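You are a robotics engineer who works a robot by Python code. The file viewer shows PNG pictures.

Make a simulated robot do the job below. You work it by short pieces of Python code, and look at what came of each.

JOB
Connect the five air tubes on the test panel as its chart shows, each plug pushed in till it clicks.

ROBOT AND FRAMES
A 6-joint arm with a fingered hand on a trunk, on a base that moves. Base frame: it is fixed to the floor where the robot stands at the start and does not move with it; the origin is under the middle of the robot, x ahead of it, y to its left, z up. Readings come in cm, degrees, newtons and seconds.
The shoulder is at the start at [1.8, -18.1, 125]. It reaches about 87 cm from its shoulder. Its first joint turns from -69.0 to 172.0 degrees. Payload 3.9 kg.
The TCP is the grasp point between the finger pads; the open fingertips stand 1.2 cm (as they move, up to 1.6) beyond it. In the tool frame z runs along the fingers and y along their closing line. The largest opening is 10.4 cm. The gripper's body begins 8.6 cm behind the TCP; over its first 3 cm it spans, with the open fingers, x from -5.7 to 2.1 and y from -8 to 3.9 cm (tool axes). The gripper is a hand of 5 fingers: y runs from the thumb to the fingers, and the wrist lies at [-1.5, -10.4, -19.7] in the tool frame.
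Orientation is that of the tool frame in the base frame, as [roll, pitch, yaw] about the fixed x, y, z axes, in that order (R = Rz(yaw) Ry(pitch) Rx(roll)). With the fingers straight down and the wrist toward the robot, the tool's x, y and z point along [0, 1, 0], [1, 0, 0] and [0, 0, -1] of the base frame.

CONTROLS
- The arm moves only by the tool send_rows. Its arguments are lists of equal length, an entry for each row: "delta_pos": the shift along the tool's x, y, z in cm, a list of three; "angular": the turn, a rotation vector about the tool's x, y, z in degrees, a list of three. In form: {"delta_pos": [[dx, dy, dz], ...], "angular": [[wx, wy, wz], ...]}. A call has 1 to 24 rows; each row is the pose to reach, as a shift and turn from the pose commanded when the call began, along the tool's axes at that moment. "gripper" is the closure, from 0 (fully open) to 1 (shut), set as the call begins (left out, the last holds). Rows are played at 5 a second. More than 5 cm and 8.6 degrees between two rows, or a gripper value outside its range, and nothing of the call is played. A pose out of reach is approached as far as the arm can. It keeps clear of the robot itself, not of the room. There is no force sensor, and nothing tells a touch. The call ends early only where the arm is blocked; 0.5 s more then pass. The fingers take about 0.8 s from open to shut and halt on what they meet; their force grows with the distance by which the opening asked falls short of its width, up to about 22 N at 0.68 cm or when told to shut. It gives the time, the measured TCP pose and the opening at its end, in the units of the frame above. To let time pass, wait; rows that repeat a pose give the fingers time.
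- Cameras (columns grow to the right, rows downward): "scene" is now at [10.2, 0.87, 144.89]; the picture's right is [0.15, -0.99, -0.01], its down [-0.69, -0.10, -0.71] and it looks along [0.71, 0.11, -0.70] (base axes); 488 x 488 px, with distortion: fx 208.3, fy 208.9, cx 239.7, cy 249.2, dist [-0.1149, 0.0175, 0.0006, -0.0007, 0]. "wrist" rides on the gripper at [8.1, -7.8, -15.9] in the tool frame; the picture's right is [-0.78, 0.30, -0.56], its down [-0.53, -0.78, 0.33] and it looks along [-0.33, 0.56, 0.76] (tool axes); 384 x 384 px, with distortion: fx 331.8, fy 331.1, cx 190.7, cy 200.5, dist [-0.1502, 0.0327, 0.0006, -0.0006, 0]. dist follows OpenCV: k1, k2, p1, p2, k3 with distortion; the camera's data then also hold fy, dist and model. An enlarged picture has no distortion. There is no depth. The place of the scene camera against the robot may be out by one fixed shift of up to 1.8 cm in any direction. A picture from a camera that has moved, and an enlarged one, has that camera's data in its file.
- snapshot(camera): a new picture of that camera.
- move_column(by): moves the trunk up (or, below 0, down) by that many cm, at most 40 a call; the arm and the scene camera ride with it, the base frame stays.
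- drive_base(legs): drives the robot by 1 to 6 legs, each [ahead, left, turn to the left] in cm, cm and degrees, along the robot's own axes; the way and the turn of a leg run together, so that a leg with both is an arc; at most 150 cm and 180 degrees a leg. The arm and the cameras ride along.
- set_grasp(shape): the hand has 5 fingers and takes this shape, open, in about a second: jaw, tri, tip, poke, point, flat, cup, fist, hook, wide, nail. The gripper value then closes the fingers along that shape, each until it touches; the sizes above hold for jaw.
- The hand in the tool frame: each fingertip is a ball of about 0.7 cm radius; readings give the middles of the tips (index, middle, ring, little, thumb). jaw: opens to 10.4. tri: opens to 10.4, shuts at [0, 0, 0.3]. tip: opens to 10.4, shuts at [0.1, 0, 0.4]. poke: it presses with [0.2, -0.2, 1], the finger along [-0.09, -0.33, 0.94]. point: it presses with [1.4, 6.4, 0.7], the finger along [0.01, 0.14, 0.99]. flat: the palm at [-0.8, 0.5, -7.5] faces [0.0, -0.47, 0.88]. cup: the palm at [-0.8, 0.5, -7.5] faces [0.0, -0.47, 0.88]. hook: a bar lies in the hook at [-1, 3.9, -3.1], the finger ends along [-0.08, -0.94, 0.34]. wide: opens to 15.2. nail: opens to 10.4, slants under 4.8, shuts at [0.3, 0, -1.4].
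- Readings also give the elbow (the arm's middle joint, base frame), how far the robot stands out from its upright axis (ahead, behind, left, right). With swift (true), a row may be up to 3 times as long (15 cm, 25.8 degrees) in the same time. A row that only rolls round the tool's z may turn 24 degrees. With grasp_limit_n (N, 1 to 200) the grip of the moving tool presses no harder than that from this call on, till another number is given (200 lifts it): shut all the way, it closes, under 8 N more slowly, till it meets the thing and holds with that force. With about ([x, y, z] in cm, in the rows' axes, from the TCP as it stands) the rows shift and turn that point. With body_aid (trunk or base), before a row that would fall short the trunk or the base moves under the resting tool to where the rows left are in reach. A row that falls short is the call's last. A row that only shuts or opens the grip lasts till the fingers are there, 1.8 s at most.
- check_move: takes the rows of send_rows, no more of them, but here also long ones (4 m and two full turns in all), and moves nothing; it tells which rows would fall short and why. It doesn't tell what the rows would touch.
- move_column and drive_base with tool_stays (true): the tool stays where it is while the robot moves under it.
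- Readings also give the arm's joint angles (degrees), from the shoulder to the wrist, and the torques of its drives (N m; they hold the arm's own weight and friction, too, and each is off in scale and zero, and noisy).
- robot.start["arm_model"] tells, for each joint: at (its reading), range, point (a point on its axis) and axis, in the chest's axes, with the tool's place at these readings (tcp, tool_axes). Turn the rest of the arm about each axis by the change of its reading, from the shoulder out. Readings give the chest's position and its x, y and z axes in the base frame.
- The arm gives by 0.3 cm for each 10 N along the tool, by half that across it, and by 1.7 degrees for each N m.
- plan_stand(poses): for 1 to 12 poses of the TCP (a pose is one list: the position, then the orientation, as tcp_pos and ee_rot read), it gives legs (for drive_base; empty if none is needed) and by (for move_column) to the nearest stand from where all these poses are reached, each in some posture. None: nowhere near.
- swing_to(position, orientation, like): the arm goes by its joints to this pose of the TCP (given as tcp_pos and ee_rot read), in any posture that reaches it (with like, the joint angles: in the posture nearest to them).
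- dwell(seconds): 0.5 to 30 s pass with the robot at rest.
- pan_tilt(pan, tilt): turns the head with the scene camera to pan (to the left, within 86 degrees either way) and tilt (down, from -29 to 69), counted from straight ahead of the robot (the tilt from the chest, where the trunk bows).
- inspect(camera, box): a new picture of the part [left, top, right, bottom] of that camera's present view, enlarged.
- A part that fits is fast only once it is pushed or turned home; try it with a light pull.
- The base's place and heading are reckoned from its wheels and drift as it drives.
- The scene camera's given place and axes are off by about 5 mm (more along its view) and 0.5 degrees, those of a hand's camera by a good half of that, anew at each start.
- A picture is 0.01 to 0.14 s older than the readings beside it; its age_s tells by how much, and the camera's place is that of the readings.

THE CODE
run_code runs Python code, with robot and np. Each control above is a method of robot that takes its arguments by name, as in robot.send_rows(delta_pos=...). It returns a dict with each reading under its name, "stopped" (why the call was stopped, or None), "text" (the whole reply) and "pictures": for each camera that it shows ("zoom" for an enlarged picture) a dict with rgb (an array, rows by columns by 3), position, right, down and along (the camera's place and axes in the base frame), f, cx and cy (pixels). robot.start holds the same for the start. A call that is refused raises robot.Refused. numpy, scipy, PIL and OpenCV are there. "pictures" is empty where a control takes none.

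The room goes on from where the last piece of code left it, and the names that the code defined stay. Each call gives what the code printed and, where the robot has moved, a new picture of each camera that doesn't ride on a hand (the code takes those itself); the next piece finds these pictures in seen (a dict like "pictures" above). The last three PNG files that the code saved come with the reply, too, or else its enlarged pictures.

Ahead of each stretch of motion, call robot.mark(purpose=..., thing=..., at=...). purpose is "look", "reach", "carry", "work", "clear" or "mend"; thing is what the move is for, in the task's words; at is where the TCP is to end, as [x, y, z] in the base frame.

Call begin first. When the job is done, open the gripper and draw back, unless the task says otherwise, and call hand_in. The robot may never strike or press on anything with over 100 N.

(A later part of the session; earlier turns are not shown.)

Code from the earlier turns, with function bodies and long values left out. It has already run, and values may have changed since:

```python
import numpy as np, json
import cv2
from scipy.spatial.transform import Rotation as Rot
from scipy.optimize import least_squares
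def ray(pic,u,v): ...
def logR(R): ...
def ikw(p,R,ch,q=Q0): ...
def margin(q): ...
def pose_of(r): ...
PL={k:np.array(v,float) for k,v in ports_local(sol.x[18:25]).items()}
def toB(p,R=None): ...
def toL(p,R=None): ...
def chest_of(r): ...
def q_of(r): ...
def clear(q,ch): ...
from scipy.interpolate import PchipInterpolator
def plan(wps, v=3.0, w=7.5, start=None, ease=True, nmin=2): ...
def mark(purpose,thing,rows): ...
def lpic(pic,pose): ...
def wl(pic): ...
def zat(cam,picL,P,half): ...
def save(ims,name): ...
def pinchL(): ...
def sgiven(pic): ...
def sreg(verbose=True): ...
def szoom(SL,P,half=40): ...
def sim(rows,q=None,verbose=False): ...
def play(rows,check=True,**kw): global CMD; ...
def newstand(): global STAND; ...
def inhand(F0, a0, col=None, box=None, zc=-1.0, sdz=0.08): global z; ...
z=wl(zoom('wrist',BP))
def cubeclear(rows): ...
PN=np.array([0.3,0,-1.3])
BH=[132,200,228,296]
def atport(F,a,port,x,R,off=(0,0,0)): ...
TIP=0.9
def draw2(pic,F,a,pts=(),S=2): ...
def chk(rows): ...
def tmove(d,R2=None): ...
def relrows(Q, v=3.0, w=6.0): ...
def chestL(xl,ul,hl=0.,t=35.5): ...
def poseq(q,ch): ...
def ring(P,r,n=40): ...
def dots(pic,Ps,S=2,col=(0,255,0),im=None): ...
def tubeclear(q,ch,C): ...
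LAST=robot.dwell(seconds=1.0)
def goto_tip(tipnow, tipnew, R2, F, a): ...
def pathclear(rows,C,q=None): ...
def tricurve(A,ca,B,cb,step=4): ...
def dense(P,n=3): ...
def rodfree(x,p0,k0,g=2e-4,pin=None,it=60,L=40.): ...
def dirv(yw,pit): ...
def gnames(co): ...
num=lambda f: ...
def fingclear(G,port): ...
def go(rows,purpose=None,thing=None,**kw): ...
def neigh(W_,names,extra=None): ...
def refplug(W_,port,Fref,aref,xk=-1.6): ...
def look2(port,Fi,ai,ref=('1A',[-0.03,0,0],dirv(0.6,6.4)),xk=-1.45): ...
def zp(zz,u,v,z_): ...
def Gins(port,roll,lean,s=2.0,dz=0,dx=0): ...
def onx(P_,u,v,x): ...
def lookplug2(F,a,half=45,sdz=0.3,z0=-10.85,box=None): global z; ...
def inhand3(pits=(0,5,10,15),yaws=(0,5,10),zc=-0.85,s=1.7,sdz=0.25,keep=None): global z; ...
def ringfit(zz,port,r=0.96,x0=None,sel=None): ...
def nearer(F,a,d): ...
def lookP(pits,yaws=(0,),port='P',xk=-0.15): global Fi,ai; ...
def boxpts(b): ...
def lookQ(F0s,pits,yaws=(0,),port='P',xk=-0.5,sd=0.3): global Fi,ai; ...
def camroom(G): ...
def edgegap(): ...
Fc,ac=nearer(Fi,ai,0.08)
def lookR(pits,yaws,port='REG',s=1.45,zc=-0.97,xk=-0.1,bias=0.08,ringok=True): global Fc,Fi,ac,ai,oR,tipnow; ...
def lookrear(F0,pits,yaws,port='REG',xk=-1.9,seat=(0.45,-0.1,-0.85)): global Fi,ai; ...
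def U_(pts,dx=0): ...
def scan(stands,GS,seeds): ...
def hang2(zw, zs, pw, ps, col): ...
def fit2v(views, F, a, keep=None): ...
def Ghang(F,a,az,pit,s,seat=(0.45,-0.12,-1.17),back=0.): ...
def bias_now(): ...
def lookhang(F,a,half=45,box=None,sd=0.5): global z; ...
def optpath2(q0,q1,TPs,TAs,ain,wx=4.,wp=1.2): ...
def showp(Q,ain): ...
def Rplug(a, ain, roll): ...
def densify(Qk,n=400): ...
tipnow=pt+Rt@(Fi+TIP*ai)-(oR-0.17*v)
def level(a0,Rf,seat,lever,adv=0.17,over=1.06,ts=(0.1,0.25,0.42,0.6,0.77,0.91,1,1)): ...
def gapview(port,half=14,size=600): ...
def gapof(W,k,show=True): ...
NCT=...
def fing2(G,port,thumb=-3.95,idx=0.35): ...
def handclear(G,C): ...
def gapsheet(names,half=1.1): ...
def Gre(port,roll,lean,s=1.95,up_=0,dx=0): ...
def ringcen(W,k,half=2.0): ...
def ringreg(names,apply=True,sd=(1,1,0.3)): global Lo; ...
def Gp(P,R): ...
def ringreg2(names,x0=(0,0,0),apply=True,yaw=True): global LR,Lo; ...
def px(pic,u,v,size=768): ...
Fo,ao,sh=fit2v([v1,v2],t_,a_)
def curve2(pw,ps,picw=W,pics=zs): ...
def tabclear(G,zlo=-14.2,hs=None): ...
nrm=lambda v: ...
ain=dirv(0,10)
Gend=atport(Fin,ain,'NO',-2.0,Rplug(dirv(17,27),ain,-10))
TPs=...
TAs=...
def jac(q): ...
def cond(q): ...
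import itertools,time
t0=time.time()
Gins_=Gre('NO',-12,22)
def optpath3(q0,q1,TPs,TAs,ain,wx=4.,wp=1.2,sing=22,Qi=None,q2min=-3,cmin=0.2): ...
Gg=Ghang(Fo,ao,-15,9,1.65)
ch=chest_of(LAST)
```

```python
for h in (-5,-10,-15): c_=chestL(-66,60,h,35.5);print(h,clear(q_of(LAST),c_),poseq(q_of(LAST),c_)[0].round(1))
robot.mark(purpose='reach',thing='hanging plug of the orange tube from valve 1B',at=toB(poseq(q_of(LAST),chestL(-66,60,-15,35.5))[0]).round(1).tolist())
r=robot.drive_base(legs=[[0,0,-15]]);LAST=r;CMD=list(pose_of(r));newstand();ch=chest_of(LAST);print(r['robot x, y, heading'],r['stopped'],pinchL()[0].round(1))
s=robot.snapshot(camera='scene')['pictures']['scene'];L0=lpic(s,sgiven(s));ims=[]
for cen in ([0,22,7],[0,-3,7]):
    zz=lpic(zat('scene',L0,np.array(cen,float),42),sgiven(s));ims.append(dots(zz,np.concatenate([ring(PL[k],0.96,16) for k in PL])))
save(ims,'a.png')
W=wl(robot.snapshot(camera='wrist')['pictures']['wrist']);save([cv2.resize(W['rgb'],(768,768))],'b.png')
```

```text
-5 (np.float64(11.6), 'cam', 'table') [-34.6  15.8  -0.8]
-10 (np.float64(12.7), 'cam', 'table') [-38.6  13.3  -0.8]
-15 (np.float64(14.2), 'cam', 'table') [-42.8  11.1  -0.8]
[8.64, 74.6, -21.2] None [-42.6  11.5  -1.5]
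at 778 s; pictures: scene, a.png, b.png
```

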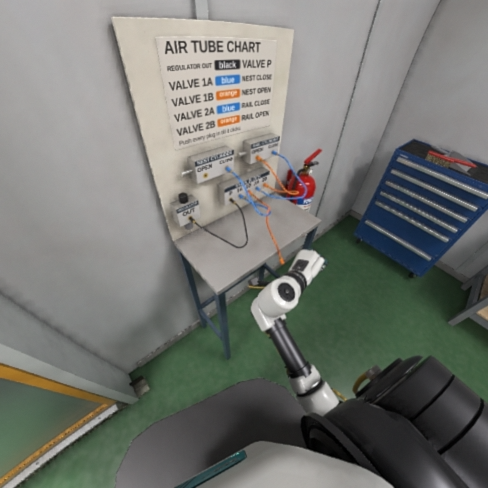

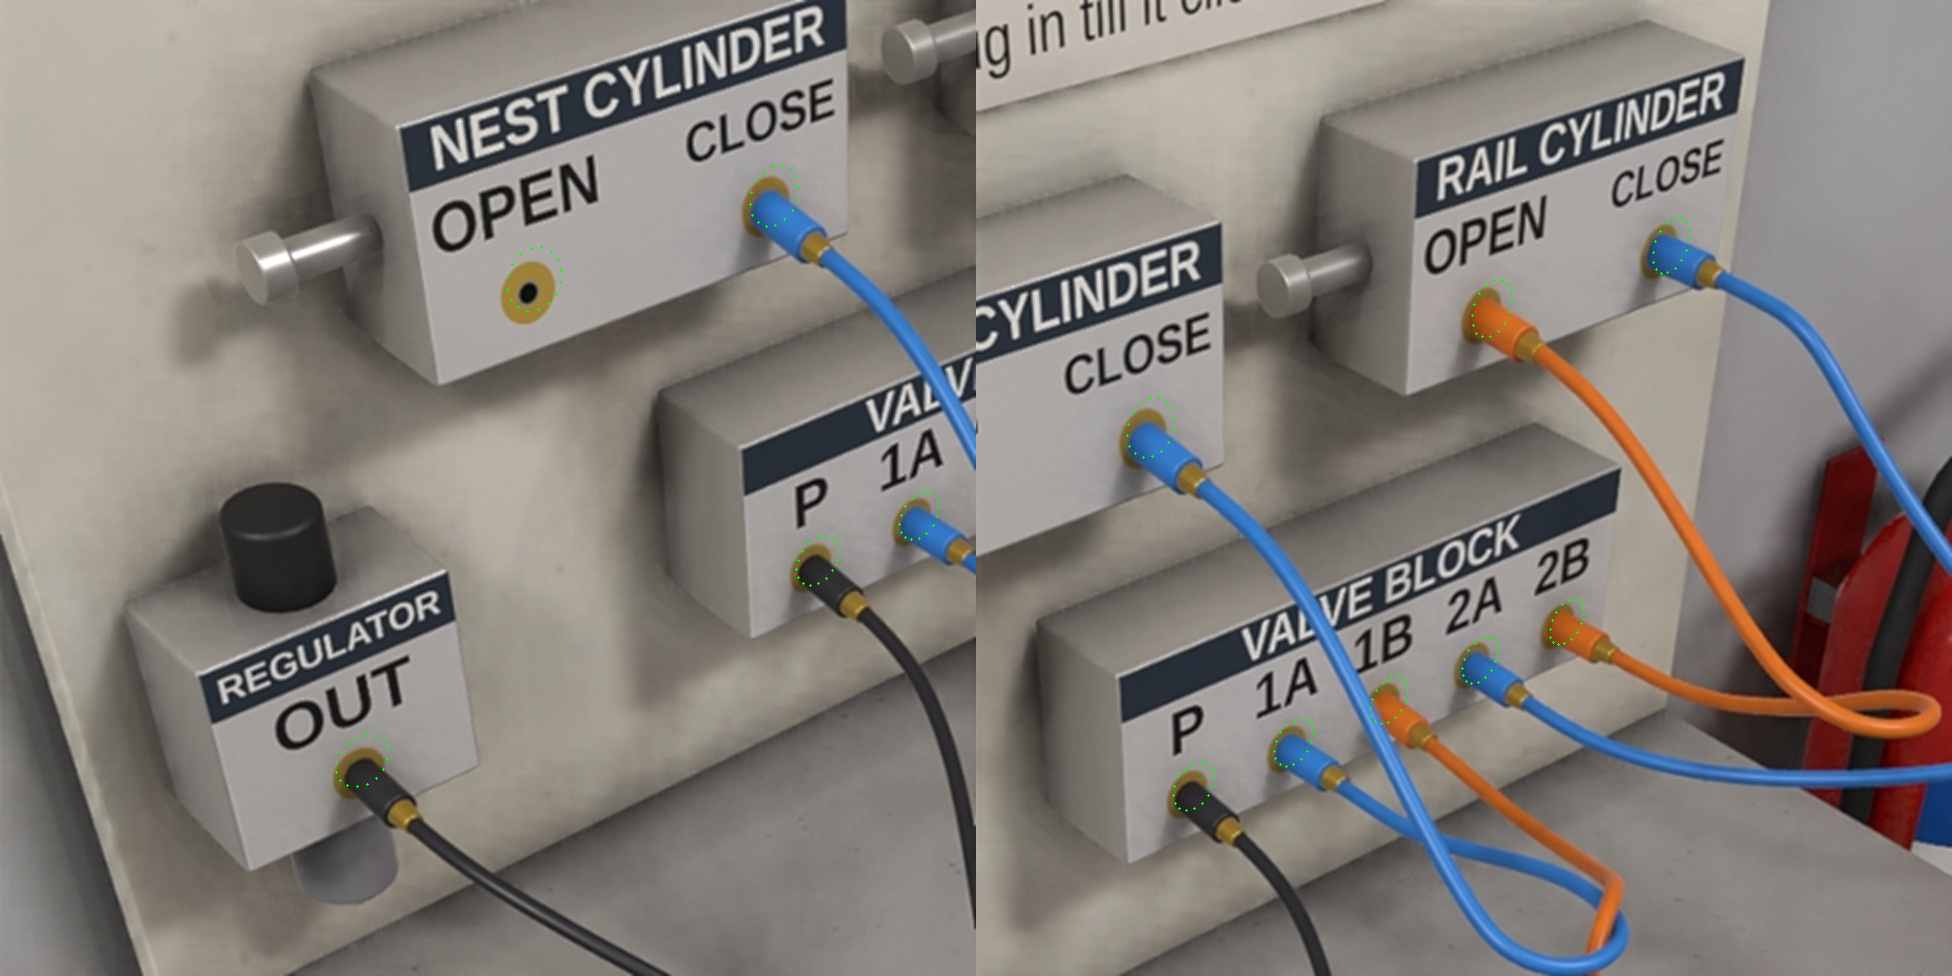

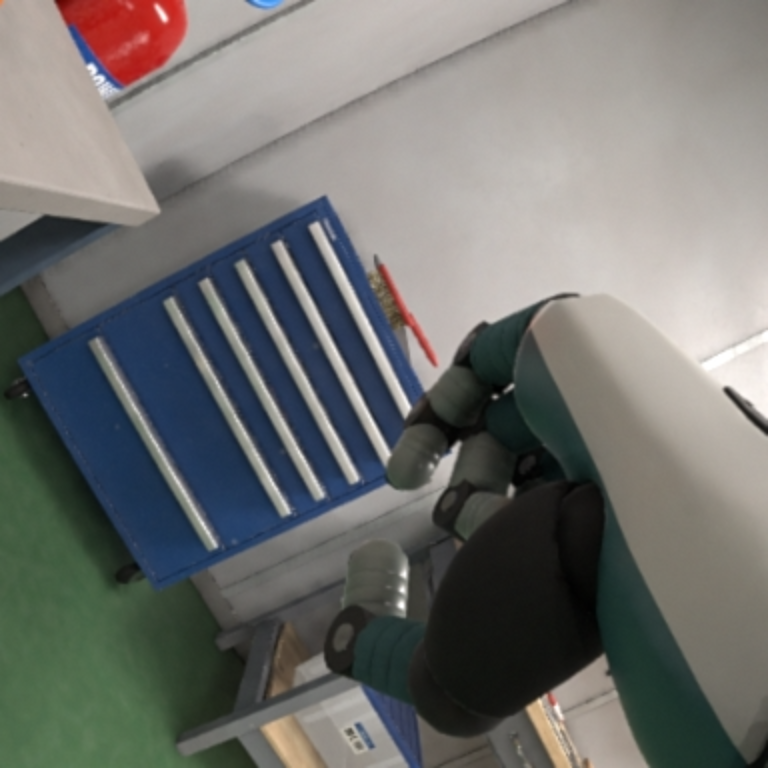

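```python
SL=sreg();vS=szoom(SL,Fo-ao,41)
Gpre=Ghang(Fo,ao,-15,9,1.65,back=3.6);q0=q_of(LAST);q1,er=ikw(*toB(*Gpre),ch,[5,43,90,85,-50,-135]);print(q1.round(0),er,cond(q1),(Gpre[0]+Gpre[1]@PN).round(1))
TP=np.array([pinchL()[0],[-41.5,11.3,-4],[-40,10.8,-6.5],[-38,10,-9],[-35.8,9,-11],[-33.3,8,-12.7],Gpre[0]+Gpre[1]@PN])
Qa=optpath3(q0,q1,TP,[ao]*len(TP),ain,wx=0.5,wp=2.0,cmin=0.24);showp(Qa,ain);print([cond(q) for q in Qa])
Qd,tt=densify(Qa);rows,Qs=relrows(Qd,v=3.0,w=7);print(len(rows),min(clear(q,ch) for q in Qd[::8]),toL(rows[-1][0]+rows[-1][1]@PN).round(2));sim(rows);print(chk(rows[:24]))
save([draw2(vS,Fo,ao)],'a.png')
```

```text
scene reg ['NO'] [ 0.   -0.07  0.07] [0.22 0.12 0.08] rms 0.61
[  -5.   53.   95.   91.  -41. -133.] 8.714261631948675e-05 -0.233 [-30.6   7.4 -13.6]
cost 8.8
   [-42.  12.  -1.] dir [  5. -34.] toolz [-0.2 -0.7 -0.7] cam [-36.  30.   1.] [ -8.   8. 117. -65. -78.  42.] (np.float64(14.0), 'cam', 'table')
   [-42.  11.  -4.] dir [ 42. -53.] toolz [-0.2 -0.7 -0.7] cam [-41.  30.  -1.] [-11.  16. 121. -41. -74.  12.] (np.float64(15.5), 'knuckle', 'table')
   [-40.  11.  -7.] dir [100. -61.] toolz [-0.1 -0.8 -0.6] cam [-47.  28.  -2.] [-13.  26. 123. -17. -70. -17.] (np.float64(12.0), 'knuckle', 'table')
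   [-38.  10.  -9.] dir [153. -53.] toolz [ 0.1 -0.8 -0.6] cam [-51.  23.  -3.] [-13.  36. 121.   7. -65. -46.] (np.float64(10.5), 'knuckle', 'table')
   [-35.   9. -11.] dir [-178.  -45.] toolz [ 0.4 -0.7 -0.6] cam [-52.  15.  -3.] [-11.  46. 116.  33. -59. -75.] (np.float64(8.4), 'little', 'table')
   [-33.   8. -13.] dir [-163.  -49.] toolz [ 0.6 -0.5 -0.6] cam [-51.   8.  -5.] [  -8.   52.  106.   61.  -50. -104.] (np.float64(6.8), 'little', 'table')
   [-31.   7. -14.] dir [-159.  -64.] toolz [ 0.8 -0.4 -0.5] cam [-50.   5. -10.] [  -5.   53.   95.   91.  -41. -133.] (np.float64(5.9), 'little', 'table')
[-0.412, -0.343, -0.27, -0.238, -0.243, -0.275, -0.233]
25 (np.float64(6.0), 'little', 'table') [-30.09   7.24 -13.85]
rows 25 clear (5.3, 'little', 'table') margin 22 err 0.02 maxdq 12 q2max 51 q [  -4.   51.   94.   89.  -42. -133.] OK
every row is in reach
at 778 s; pictures: scene, a.png
```

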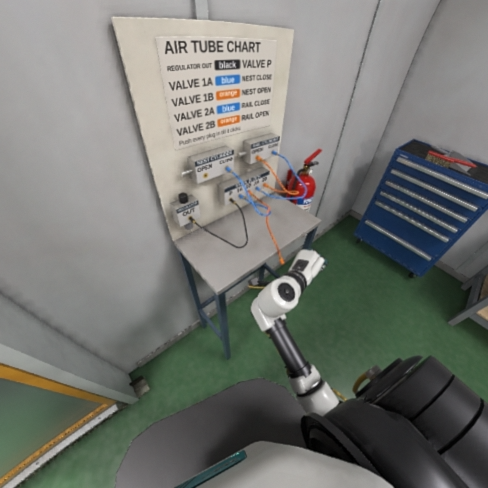

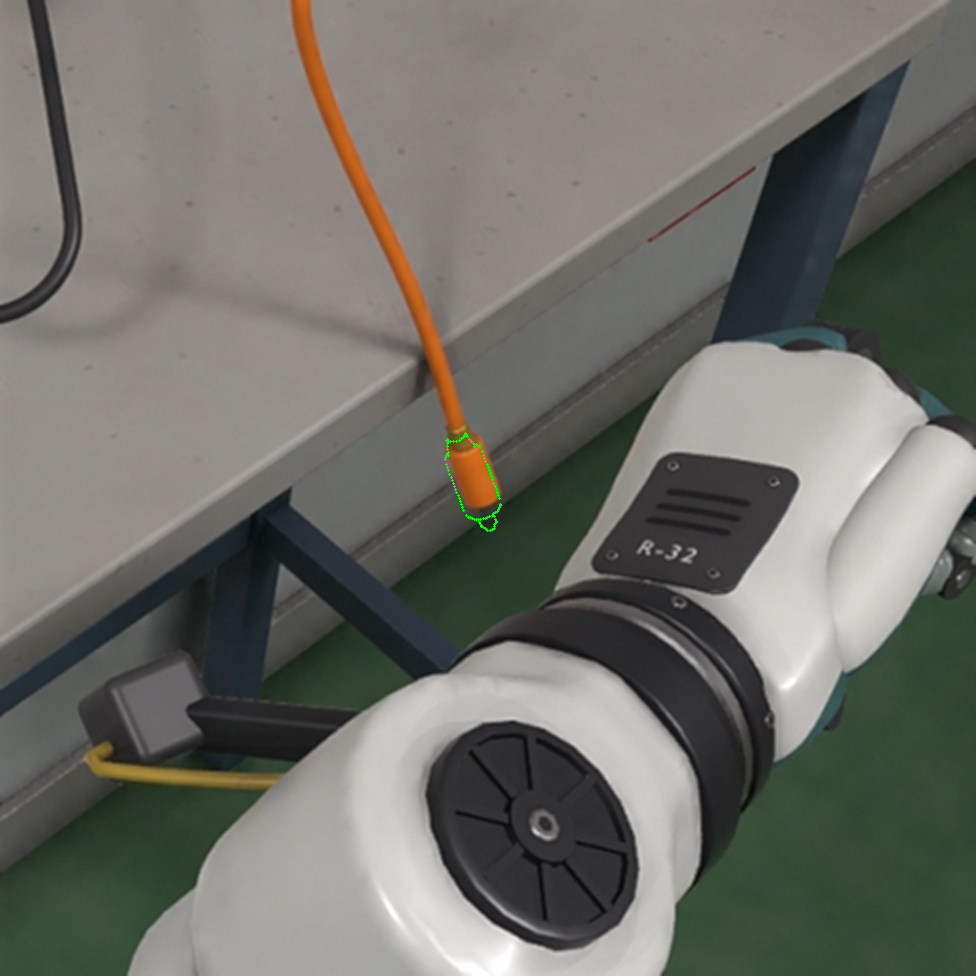

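```python
rows,Qs=relrows(Qd,v=3.2,w=7.5);dd=toB(*Gpre)[0]-rows[-1][0];rows=[(p+dd*(i+1)/len(rows),R) for i,(p,R) in enumerate(rows)];print(len(rows))
go(rows,'reach','hanging plug of the orange tube from valve 1B')
W=wl(robot.snapshot(camera='wrist')['pictures']['wrist'])
F2,a2=lookhang(Fo,ao,half=50,sd=0.5);zkeep=z
save([cv2.resize(W['rgb'],(768,768)),cv2.resize(z['im'],(768,768))],'a.png')
```

```text
23
rows 23 clear (5.9, 'little', 'table') margin 21 err 0.01 maxdq 14 q2max 53 q [  -5.   53.   96.   90.  -41. -132.] OK
t 782.6 pinch [-30.37   7.55 -13.47] err [0.21 0.11 0.1 ] [ 0.1 -0.   0.1] gap 1.76 q [  -6.   53.   97.   88.  -40. -130.] stopped None
plug [-28.24   5.7  -17.  ] [-0.438 -0.139 -0.888] score 81 | tool F [ 2.23 -0.    2.83] [0.6 8.3] at pinch [ 0.45 -0.02  2.57]
at 783 s; pictures: scene, a.png
```

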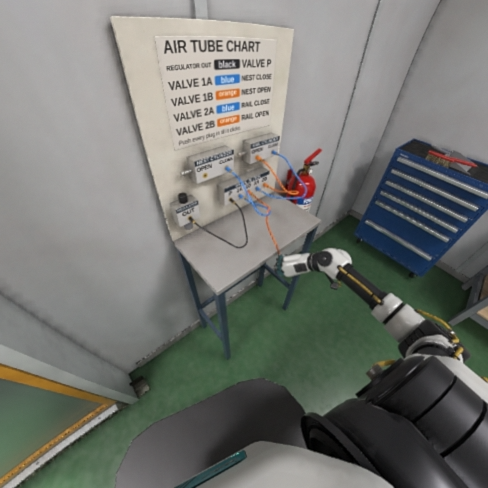

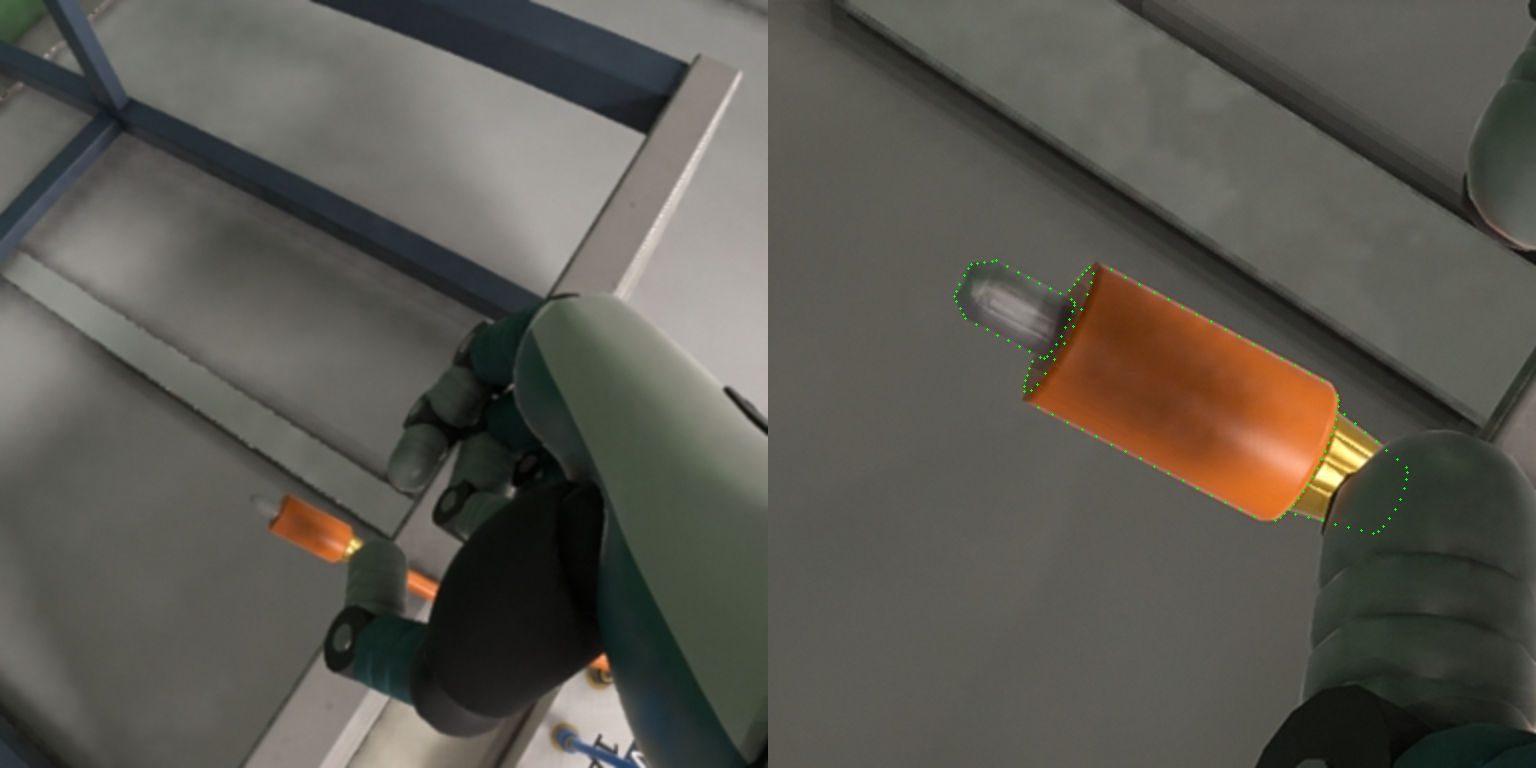

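```python
Ft_,at_=lookhang.t;Ft_,_=nearer(Ft_,at_,0.1);S_=Ft_-1.65*at_;d=S_-np.array([0.45,-0.06,-1.13]);print(d.round(2))
Gt=tmove(d);print(tabclear((toL(*Gt)[0]+bias_now(),toL(*Gt)[1])))
rows=plan([toL(*Gt)],v=1.0)+[Gt]
go(rows,'reach','hanging plug of the orange tube from valve 1B',gripper=0.81)
F3,a3=lookhang(F2,a2,box=BH,sd=0.3);print(LAST['fingertips'])
save([z['im']],'a.png')
```

```text
[0.18 0.   3.63]
(0.3, 2)
rows 6 clear (2.5, 'little', 'table') margin 35 err 0.01 maxdq 3 q2max 52 q [   4.   45.   86.   86.  -48. -137.] OK
t 784.8 pinch [-27.69   6.28 -15.37] err [0.13 0.18 0.14] [0.  0.1 0.1] gap 1.95 q [   4.   46.   88.   85.  -48. -136.] stopped None
plug [-28.18   5.78 -17.02] [-0.449 -0.136 -0.883] score 89 | tool F [ 2.03 -0.07 -0.63] [0.6 7.8] at pinch [ 0.45 -0.09 -0.84]
[[0.32, 1.72, -1.41], [-0.94, -0.36, -4.73], [-2.58, -0.71, -5.47], [-3.61, -0.73, -6.19], [0.27, -1.75, -1.44]]
at 785 s; pictures: scene, a.png
```

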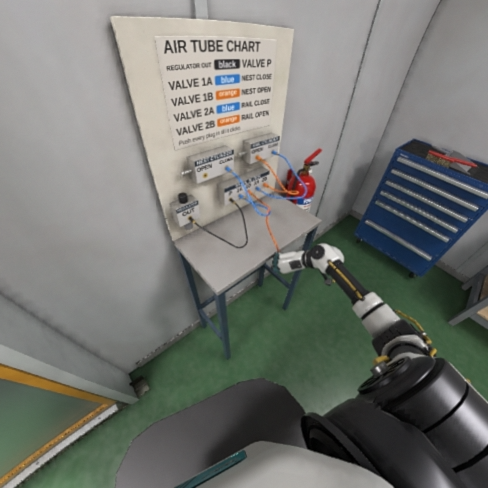

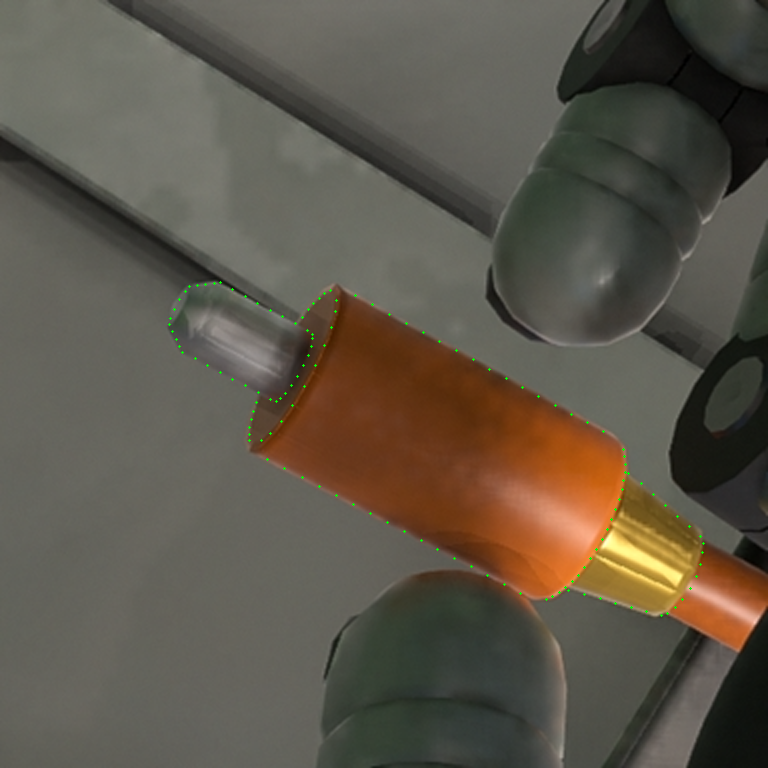

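```python
Gt=tmove([0,0,0.25]);mark('reach','hanging plug of the orange tube from valve 1B',[Gt])
play([Gt]*2,check=False)
play([Gt]*3,check=False,gripper=1,grasp_limit_n=8)
Fi,ai=inhand3(pits=(5,10,15),yaws=(-3,2),zc=-1.0,s=1.6);print(LAST['fingertips'],LAST['finger_gap'])
save([z['im']],'a.png')
```

```text
t 785.3 pinch [-27.61   6.09 -15.62] err [0.01 0.09 0.01] [0.  0.1 0.1] gap 1.95 q [   4.   45.   87.   85.  -48. -136.] stopped None
t 786.9 pinch [-27.6    6.12 -15.6 ] err [0.02 0.12 0.03] [0.  0.2 0.1] gap 0.72 q [   4.   45.   87.   85.  -48. -136.] stopped None
hand F [ 2.   -0.15 -0.98] [-1.2  7.4] score 84 at pinch [ 0.52 -0.12 -1.17] | tip by cam [-28.68   5.47 -17.79] by cmd [-28.78   5.44 -17.94] [-160.6  -60.8]
[[0.42, 1.02, -1.26], [-0.88, -0.39, -5.62], [-2.46, -0.73, -6.3], [-3.63, -0.74, -6.73], [0.29, -1.33, -1.56]] 0.72
at 787 s; pictures: scene, a.png
```

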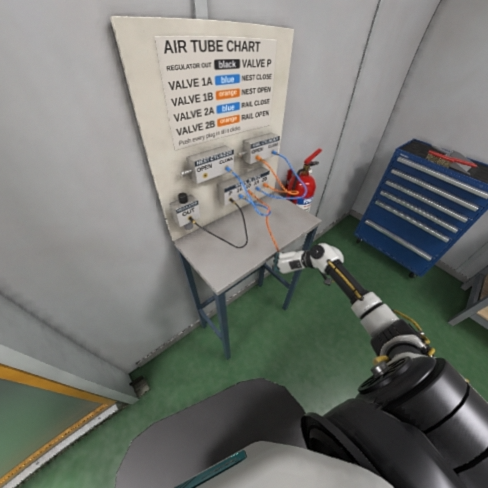

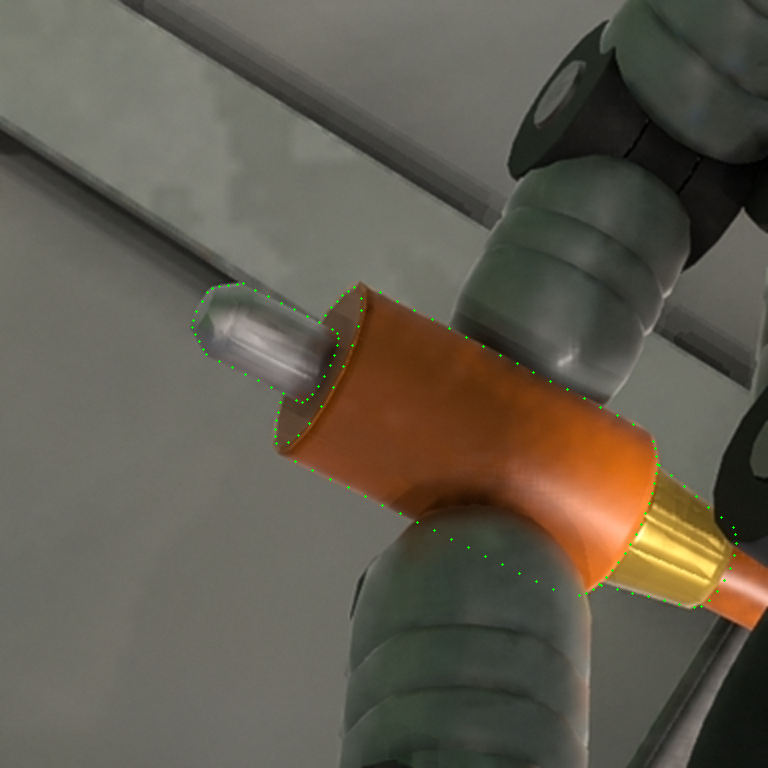

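```python
ain=ai.copy();Fin=Fi.copy();ch=chest_of(LAST);q0=q_of(LAST)
Gend=atport(Fin,ain,'NO',-2.2,Rplug(dirv(17,27),ain,-10));qe,er=ikw(*toB(*Gend),ch,[48,-8,77,-37,-70,72]);print(qe.round(0),er)
TPs=np.array([pinchL()[0],[-31,10,-13.3],[-32.3,16,-9.3],[-30.5,22,-4],[-26.3,26,2],[-19.8,27.3,7],[-13,24.8,10.3],[-7.7,21.3,12],Gend[0]+Gend[1]@PN])
TAs=[nrm(toL(*CMD)[1]@ain)]+[dirv(*x) for x in [(170,-52),(145,-35),(122,-17),(100,3),(76,20),(50,31),(29,31),(17,27)]]
Q1=optpath3(q0,qe,TPs,TAs,ain,wx=7,q2min=-14,cmin=0.24);showp(Q1,ain);print([cond(q) for q in Q1])
Qd,tt=densify(Q1);BLK=np.array([[-3.3,9.6,0],[-9,10.5,-2],[-15,13,-6],[-19,16,-8],[-16,21,-6.5],[-9,26,-2.5],[-3.3,28.5,0]]);BLK=PchipInterpolator(np.arange(7),BLK)(np.linspace(0,6,40))
def Gq(q): P_,R_=poseq(q,ch);return P_-R_@PN,R_
print('table',min(tabclear(Gq(q)) for q in Qd[::5]),'black',min(handclear(Gq(q),BLK) for q in Qd[::5]),'blue',min(handclear(Gq(q),NCT) for q in Qd[::5]),min(tubeclear(q,ch,NCT) for q in Qd[::5]))
rows,Qs=relrows(Qd,v=2.6,w=6.5);print(len(rows));sim(rows)
```

```text
[ 50.  -7.  75. -37. -73.  72.] 0.00011780703423116055
cost 11.7
   [-27.   6. -15.] dir [-160.  -61.] toolz [ 0.8 -0.4 -0.5] cam [-46.   4. -12.] [   4.   45.   87.   85.  -48. -136.] (np.float64(2.3), 'little', 'table')
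   [-31.  10. -13.] dir [170. -46.] toolz [ 0.6 -0.3 -0.8] cam [-49.   9.  -5.] [ -0.  49. 100.  75. -56. -99.] (np.float64(5.0), 'little', 'table')
   [-32.  16.  -9.] dir [148. -31.] toolz [ 0.3 -0.3 -0.9] cam [-48.  18.   2.] [ -1.  49. 113.  66. -65. -62.] (np.float64(7.9), 'little', 'table')
   [-30.  22.  -4.] dir [124. -16.] toolz [ 0.1 -0.1 -1. ] cam [-44.  26.  10.] [  5.  42. 122.  58. -76. -26.] (np.float64(11.4), 'pip', 'table')
   [-26.  26.   2.] dir [100.   1.] toolz [ 0.1  0.2 -1. ] cam [-38.  30.  17.] [ 14.  31. 124.  49. -83.   4.] (np.float64(16.7), 'little', 'table')
   [-20.  27.   7.] dir [77. 19.] toolz [ 0.3  0.4 -0.9] cam [-31.  31.  23.] [ 23.  18. 121.  33. -86.  28.] (np.float64(16.3), 'pip', 'plugREG')
   [-13.  25.  10.] dir [52. 31.] toolz [ 0.5  0.4 -0.8] cam [-23.  29.  27.] [ 33.   7. 109.  12. -84.  46.] (np.float64(11.1), 'pip', 'nest')
   [-8. 21. 12.] dir [29. 32.] toolz [ 0.6  0.2 -0.8] cam [-15.  29.  28.] [ 42.  -1.  93. -12. -79.  60.] (np.float64(7.0), 'pip', 'nest')
   [-4. 19. 13.] dir [17. 27.] toolz [ 0.6 -0.1 -0.8] cam [-9. 30. 28.] [ 50.  -7.  75. -37. -73.  72.] (np.float64(4.4), 'pip', 'nest')
[-0.267, -0.305, -0.253, -0.237, -0.257, -0.309, -0.396, -0.471, -0.421]
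table (0.1, 2) black (7.7, 3) blue (3.7, 2) (5.0, 'pip')
32
rows 32 clear (2.8, 'little', 'table') margin 15 err 0.00 maxdq 11 q2max 50 q [ 50.  -8.  74. -38. -72.  73.] OK
at 787 s; pictures: none, as the robot has not moved
```

```python
n=int(np.searchsorted(np.linspace(0,1,len(Qd)),tt[4]*0.6+tt[5]*0.4))
rows,Qs=relrows(Qd[:n],v=2.6,w=6.5);print(len(rows))
robot.mark(purpose='carry',thing='orange plug of the tube from valve 1B, to NEST OPEN',at=toB(*Gend)[0].round(1).tolist())
t=chk(rows[:24]);assert t.startswith('every'),t
play(rows,gripper=1,grasp_limit_n=11)
Fi,ai=inhand3(pits=(0,7,14,21),yaws=(-5,0,5),zc=-1.1,s=1.55);print(LAST['fingertips'][0],LAST['fingertips'][4],LAST['finger_gap'])
i0=z['im'];SL=sreg();zs=szoom(SL,[-14,14,2],60);save([cv2.resize(i0,(768,768)),cv2.resize(zs['rgb'],(768,768))],'a.png')
```

```text
19
rows 19 clear (2.8, 'little', 'table') margin 19 err 0.01 maxdq 11 q2max 50 q [ 17.  25. 125.  43. -85.  14.] OK
t 791.2 pinch [-23.87  27.35   3.67] err [0.14 0.01 0.11] [-0.  -0.1  0. ] gap 0.64 q [ 17.  24. 125.  42. -86.  14.] stopped None
hand F [ 2.07 -0.3  -1.05] [-6.4  4.9] score 102 at pinch [ 0.56 -0.13 -1.18] | tip by cam [-24.41  29.85   4.01] by cmd [-24.42  30.     3.87] [96.9  8.9]
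[0.52, 0.88, -1.41] [0.29, -1.33, -1.56] 0.64
scene reg ['NO'] [ 0.   -0.06  0.07] [0.21 0.11 0.07] rms 0.59
at 791 s; pictures: scene, a.png
```

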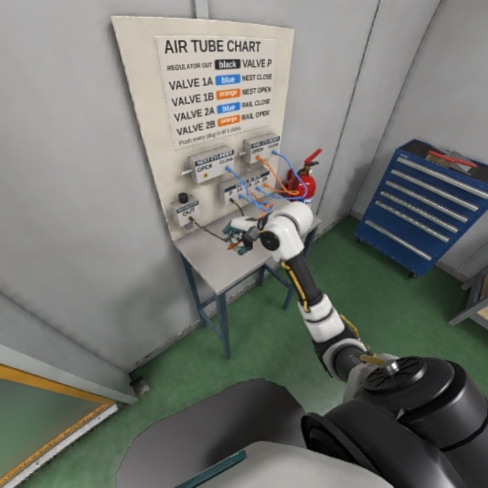

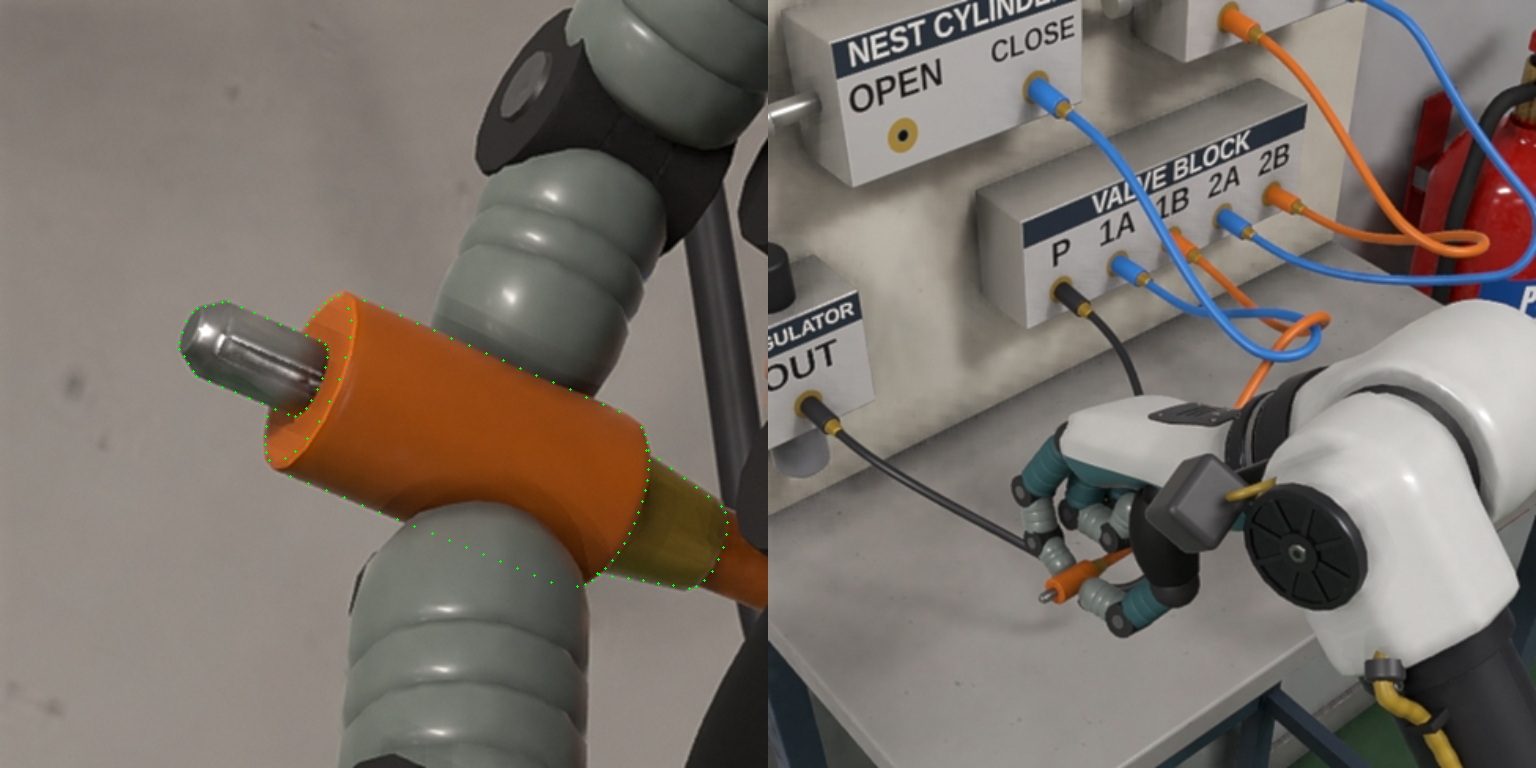

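```python
zs=szoom(SL,[-14,7,3],40);W=wl(robot.snapshot(camera='wrist')['pictures']['wrist']);save([zs['rgb']],'a.png');save([cv2.resize(W['rgb'],(768,768))],'b.png');print(LAST['clock'])
```

```text
791.2
at 791 s; pictures: a.png, b.png
```

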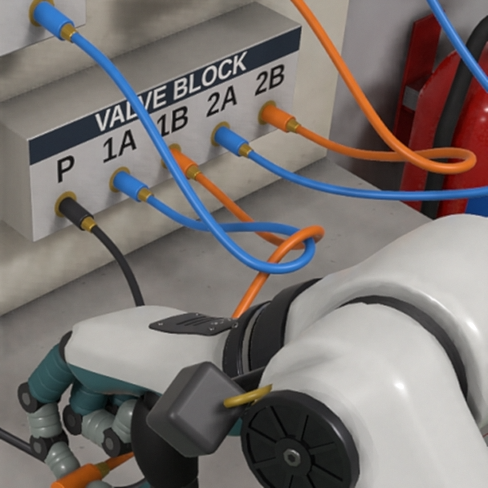

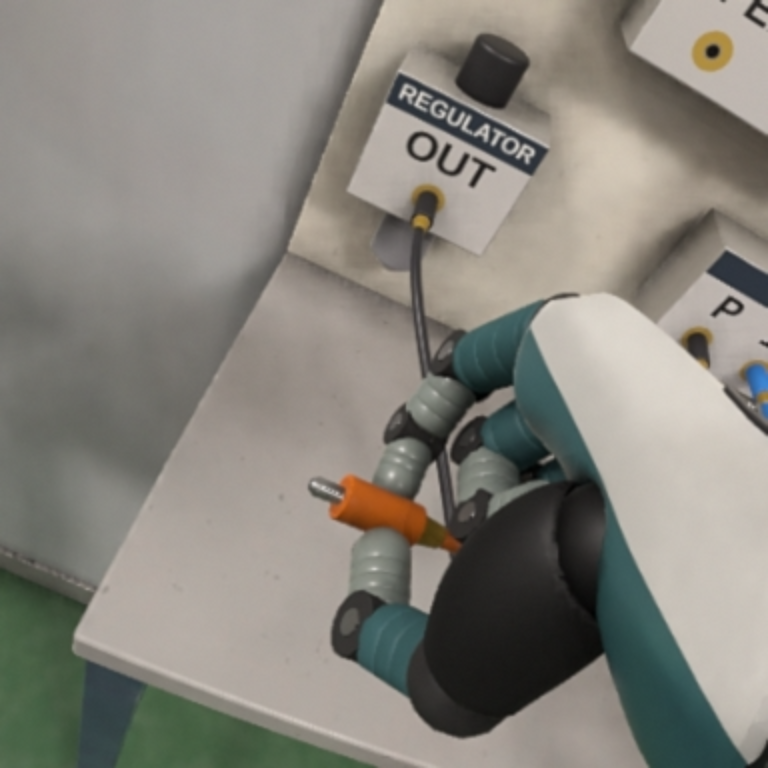

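```python
x=ringreg2(['NO','REG','P'],yaw=False)
ain=dirv(-4,4);Fin=Fi.copy();ch=chest_of(LAST);q0=q_of(LAST)
Gend=atport(Fin,ai,'NO',-2.0,Rplug(dirv(16,29),ain,-10));qe,er=ikw(*toB(*Gend),ch,[48,-8,77,-37,-70,72]);print(qe.round(0),er)
TPs=np.array([pinchL()[0],[-19,27,7.3],[-13,24.5,10.3],[-7.7,21.2,11.8],Gend[0]+Gend[1]@PN])
TAs=[nrm(toL(*CMD)[1]@ain)]+[dirv(*x) for x in [(78,23),(52,33),(29,33),(16,29)]]
Q1=optpath3(q0,qe,TPs,TAs,ain,wx=7,q2min=-14,cmin=0.24);showp(Q1,ain)
Qd,tt=densify(Q1);rows,Qs=relrows(Qd,v=2.4,w=6.5);dd=toB(*Gend)[0]-rows[-1][0];print(len(rows),dd.round(2),np.degrees(logR(toB(*Gend)[1]@rows[-1][1].T)).round(1));rows=[(p+dd*(i+1)/len(rows),R) for i,(p,R) in enumerate(rows)];sim(rows)
print(min(handclear(toL(*r),NCT) for r in rows),cubeclear(rows),[toL(r[0]+r[1]@(Fin+TIP*ai)).round(1).tolist() for r in rows[-4:]]);print(chk(rows))
```

```text
offset [-0.07  0.2  -0.09  0.  ] res [2.  2.8 1.8]
[ 51.  -8.  73. -39. -76.  76.] 0.0016159360275364908
cost 3.8
   [-24.  27.   4.] dir [95. 10.] toolz [ 0.2  0.3 -0.9] cam [-35.  32.  19.] [ 17.  24. 125.  42. -86.  14.] (np.float64(18.2), 'pip', 'plugREG')
   [-19.  27.   7.] dir [76. 22.] toolz [ 0.3  0.4 -0.9] cam [-29.  32.  23.] [ 24.  13. 121.  25. -87.  29.] (np.float64(15.9), 'pip', 'plugREG')
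   [-13.  24.  10.] dir [52. 32.] toolz [ 0.5  0.3 -0.8] cam [-22.  30.  27.] [ 33.   4. 109.   6. -85.  46.] (np.float64(11.1), 'pip', 'nest')
   [-8. 21. 12.] dir [30. 34.] toolz [ 0.6  0.2 -0.8] cam [-14.  29.  29.] [ 43.  -3.  92. -16. -80.  61.] (np.float64(7.0), 'pip', 'plugNC')
   [-4. 19. 13.] dir [16. 29.] toolz [ 0.6 -0.1 -0.8] cam [-7. 30. 29.] [ 51.  -8.  73. -39. -76.  76.] (np.float64(4.3), 'pip', 'plugNC')
15 [ 0.25 -0.19  0.41] [ 0.   0.3 -0. ]
rows 15 clear (4.3, 'pip', 'plugNC') margin 15 err 0.01 maxdq 8 q2max 24 q [ 51.  -8.  73. -39. -76.  76.] OK
(3.6, 0) (10.834222973789718, 'panel') [[-5.3, 22.1, 13.2], [-3.9, 21.1, 13.5], [-2.6, 20.3, 13.8], [-2.0, 20.0, 14.0]]
every row is in reach
at 791 s; pictures: scene, 2639_zoom.png, 2640_zoom.png, 2641_zoom.png
```

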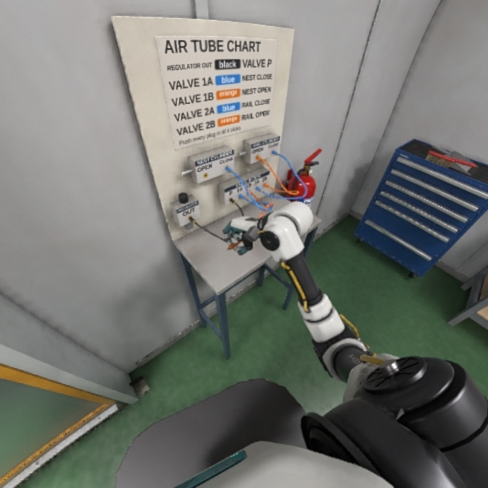

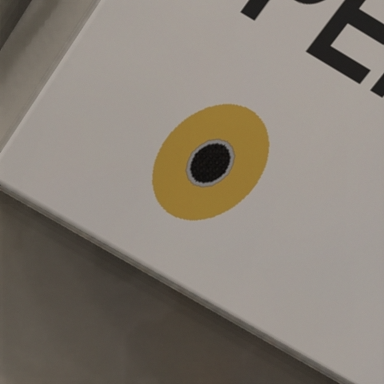

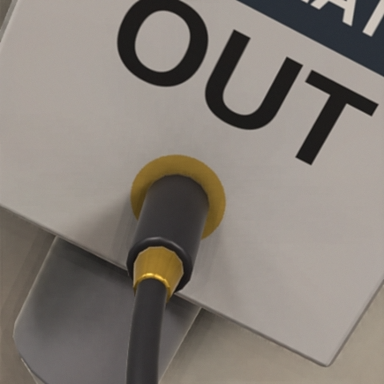

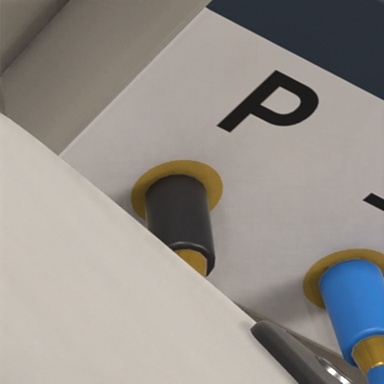

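```python
go(rows,'carry','orange plug of the tube from valve 1B, to NEST OPEN');T0q=LAST['joint torques'];oR=np.zeros(3)
lookR((-5,3,10),(-8,-3,3),port='NO',s=1.52,zc=-1.15,bias=0)
SL=sreg(False);zs=szoom(SL,[-10,10,5],50);save([zs['rgb']],'b.png')
```

```text
rows 15 clear (4.3, 'pip', 'plugNC') margin 15 err 0.01 maxdq 8 q2max 24 q [ 51.  -8.  73. -39. -76.  76.] OK
t 794.7 pinch [-4.29 19.15 12.79] err [ 0.02  0.   -0.04] [-0.2  0.1 -0. ] gap 0.6 q [ 51.  -8.  73. -40. -76.  76.] stopped None
hand F [ 2.12 -0.17 -1.09] [-3.   0.1] score 97 at pinch [ 0.69 -0.09 -1.09] | tip by cam [-2.   19.7  14.08] by cmd [-2.01 19.83 14.15] [16.1 33.2]
Traceback (most recent call last):
  File "code589", line 2, in <module>
    lookR((-5,3,10),(-8,-3,3),port='NO',s=1.52,zc=-1.15,bias=0)
    ~~~~~^^^^^^^^^^^^^^^^^^^^^^^^^^^^^^^^^^^^^^^^^^^^^^^^^^^^^^
  File "code482", line 8, in lookR
    if ringok: oR=ringfit(zz,port,x0=oR)
                  ~~~~~~~^^^^^^^^^^^^^^^
  File "code449", line 16, in ringfit
    s=least_squares(f,np.r_[o,0],loss='soft_l1',f_scale=0.7);o=s.x[:3]
  File "code449", line 15, in <lambda>
    f=lambda x:np.r_[((pj(zz,ring(PL[port]+x[:3],r,72)[J])-M)*N).sum(1)+x[3],x[:3]/2,x[3]/1.0]
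                       ~~~~~~~~~~~~~~~~~~~~~~~~~~~~~~~~~~~^~
ValueError: operands could not be broadcast together with shapes (0,2) (0,)
at 796 s; pictures: scene, 2647_zoom.png, 2648_zoom.png
```

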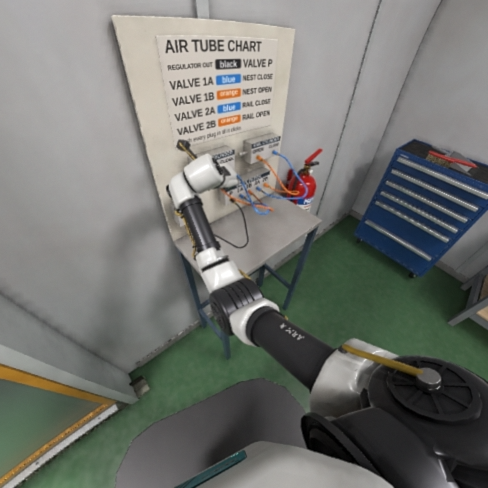

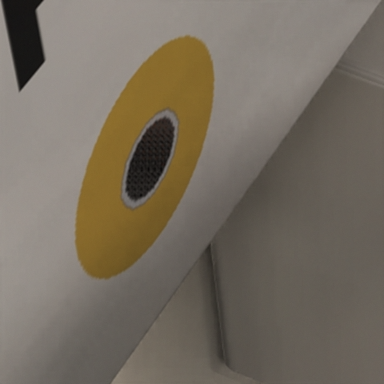

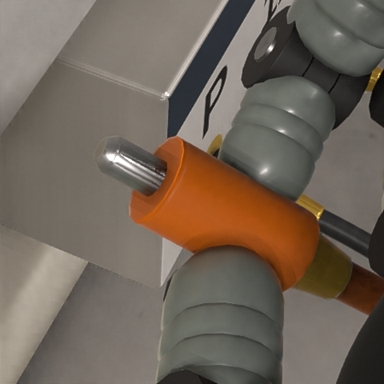

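```python
W=wl(robot.snapshot(camera='wrist')['pictures']['wrist']);zz=wl(zat('wrist',W,PL['NO']+[-0.3,0,0],26))
im=zz['rgb'].astype(np.float32);y=(im[...,0]-im[...,2])/(im[...,0]+im[...,2]+20);vv,uu=np.nonzero(y>0.35);o,d=ray(zz,uu.mean(),vv.mean());oR=o+d*np.linalg.norm(PL['NO']-o)-PL['NO'];print(oR.round(2))
lookR((-5,0,5),(-6,-1),port='NO',s=1.45,zc=-1.1,bias=0);print(LAST['clock'])
```

```text
[ 0.15 -0.01  0.09]
hand F [ 2.06 -0.17 -1.18] [-1.9 -2.1] score 96 at pinch [ 0.69 -0.13 -1.13] | tip by cam [-2.12 19.69 14.15] by cmd [-2.13 19.82 14.22] [15.4 35.5]
NO ring offset [ 0.194 -0.119 -0.058] along view 0.18 blur -0.37 n 72 rms 0.27 sd [0.03 0.04 0.07 0.38]
tip rel [-2.31 -0.19  0.22] force [0. 0. 0.] [0.57, 0.83, -1.33] [0.49, -1.35, -1.54]
794.7
at 801 s; pictures: a.png
```

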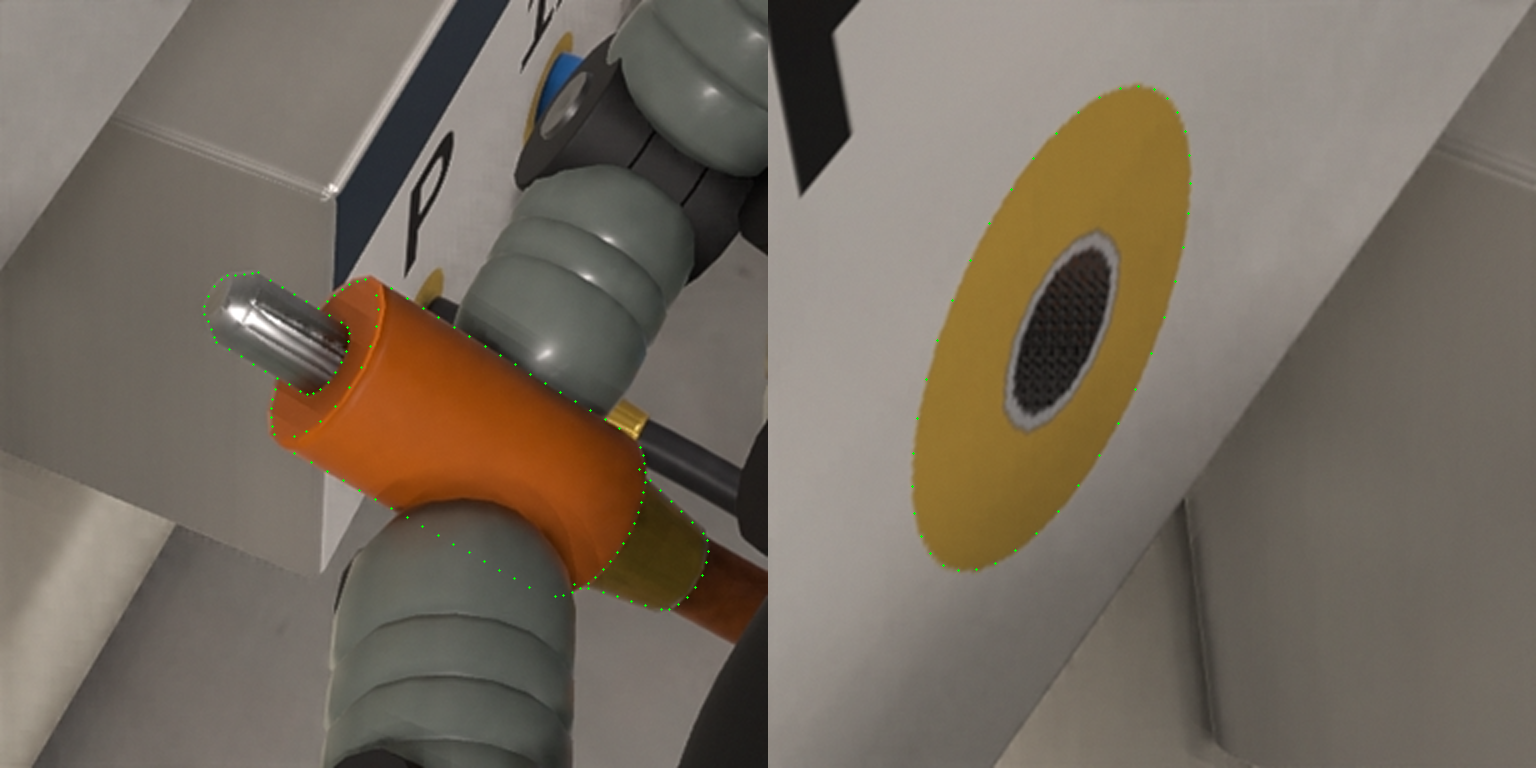

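```python
pt,Rt=inhand.pose;acur=Rt@dirv(-1.9,-4);des=dirv(11,31);v=np.cross(acur,des);Rn=toL(*CMD)[1];R2=Rot.from_rotvec(v/np.linalg.norm(v)*np.arcsin(np.linalg.norm(v))).as_matrix()@Rn
ac2=dirv(-1.9,-4);Fc2=Fc+1.4*(ac2-ac)
G=goto_tip(tipnow+Rt@(Fc2+TIP*ac2-Fc-TIP*ac),PL['NO']+[-0.45,0.02,0.03],R2,Fc2,ac2)
rows=plan([G],v=0.7,w=3)+[toB(*G)];play(rows,check=False);T0q=LAST['joint torques']
lookR((-8,-3),(-3,),port='NO',s=1.42,zc=-1.1,bias=0);print(LAST['clock'])
```

```text
t 806.7 pinch [-2.48 19.48 12.89] err [ 0.11 -0.02  0.05] [0.  0.1 0. ] gap 0.59 q [ 59.  -9.  60. -43. -80.  79.] stopped None
hand F [ 2.05 -0.3  -1.34] [-5.1 -4.8] score 98 at pinch [ 0.46 -0.15 -1.2 ] | tip by cam [-0.44 20.18 14.11] by cmd [-0.35 20.21 14.11] [14.7 31.2]
NO ring offset [ 0.108 -0.069 -0.189] along view 0.21 blur -0.36 n 61 rms 0.24 sd [0.03 0.09 0.13 0.33]
tip rel [-0.55  0.25  0.31] force [0. 0. 0.] [0.26, 0.87, -1.31] [0.33, -1.34, -1.54]
806.7
at 808 s; pictures: scene, a.png
```

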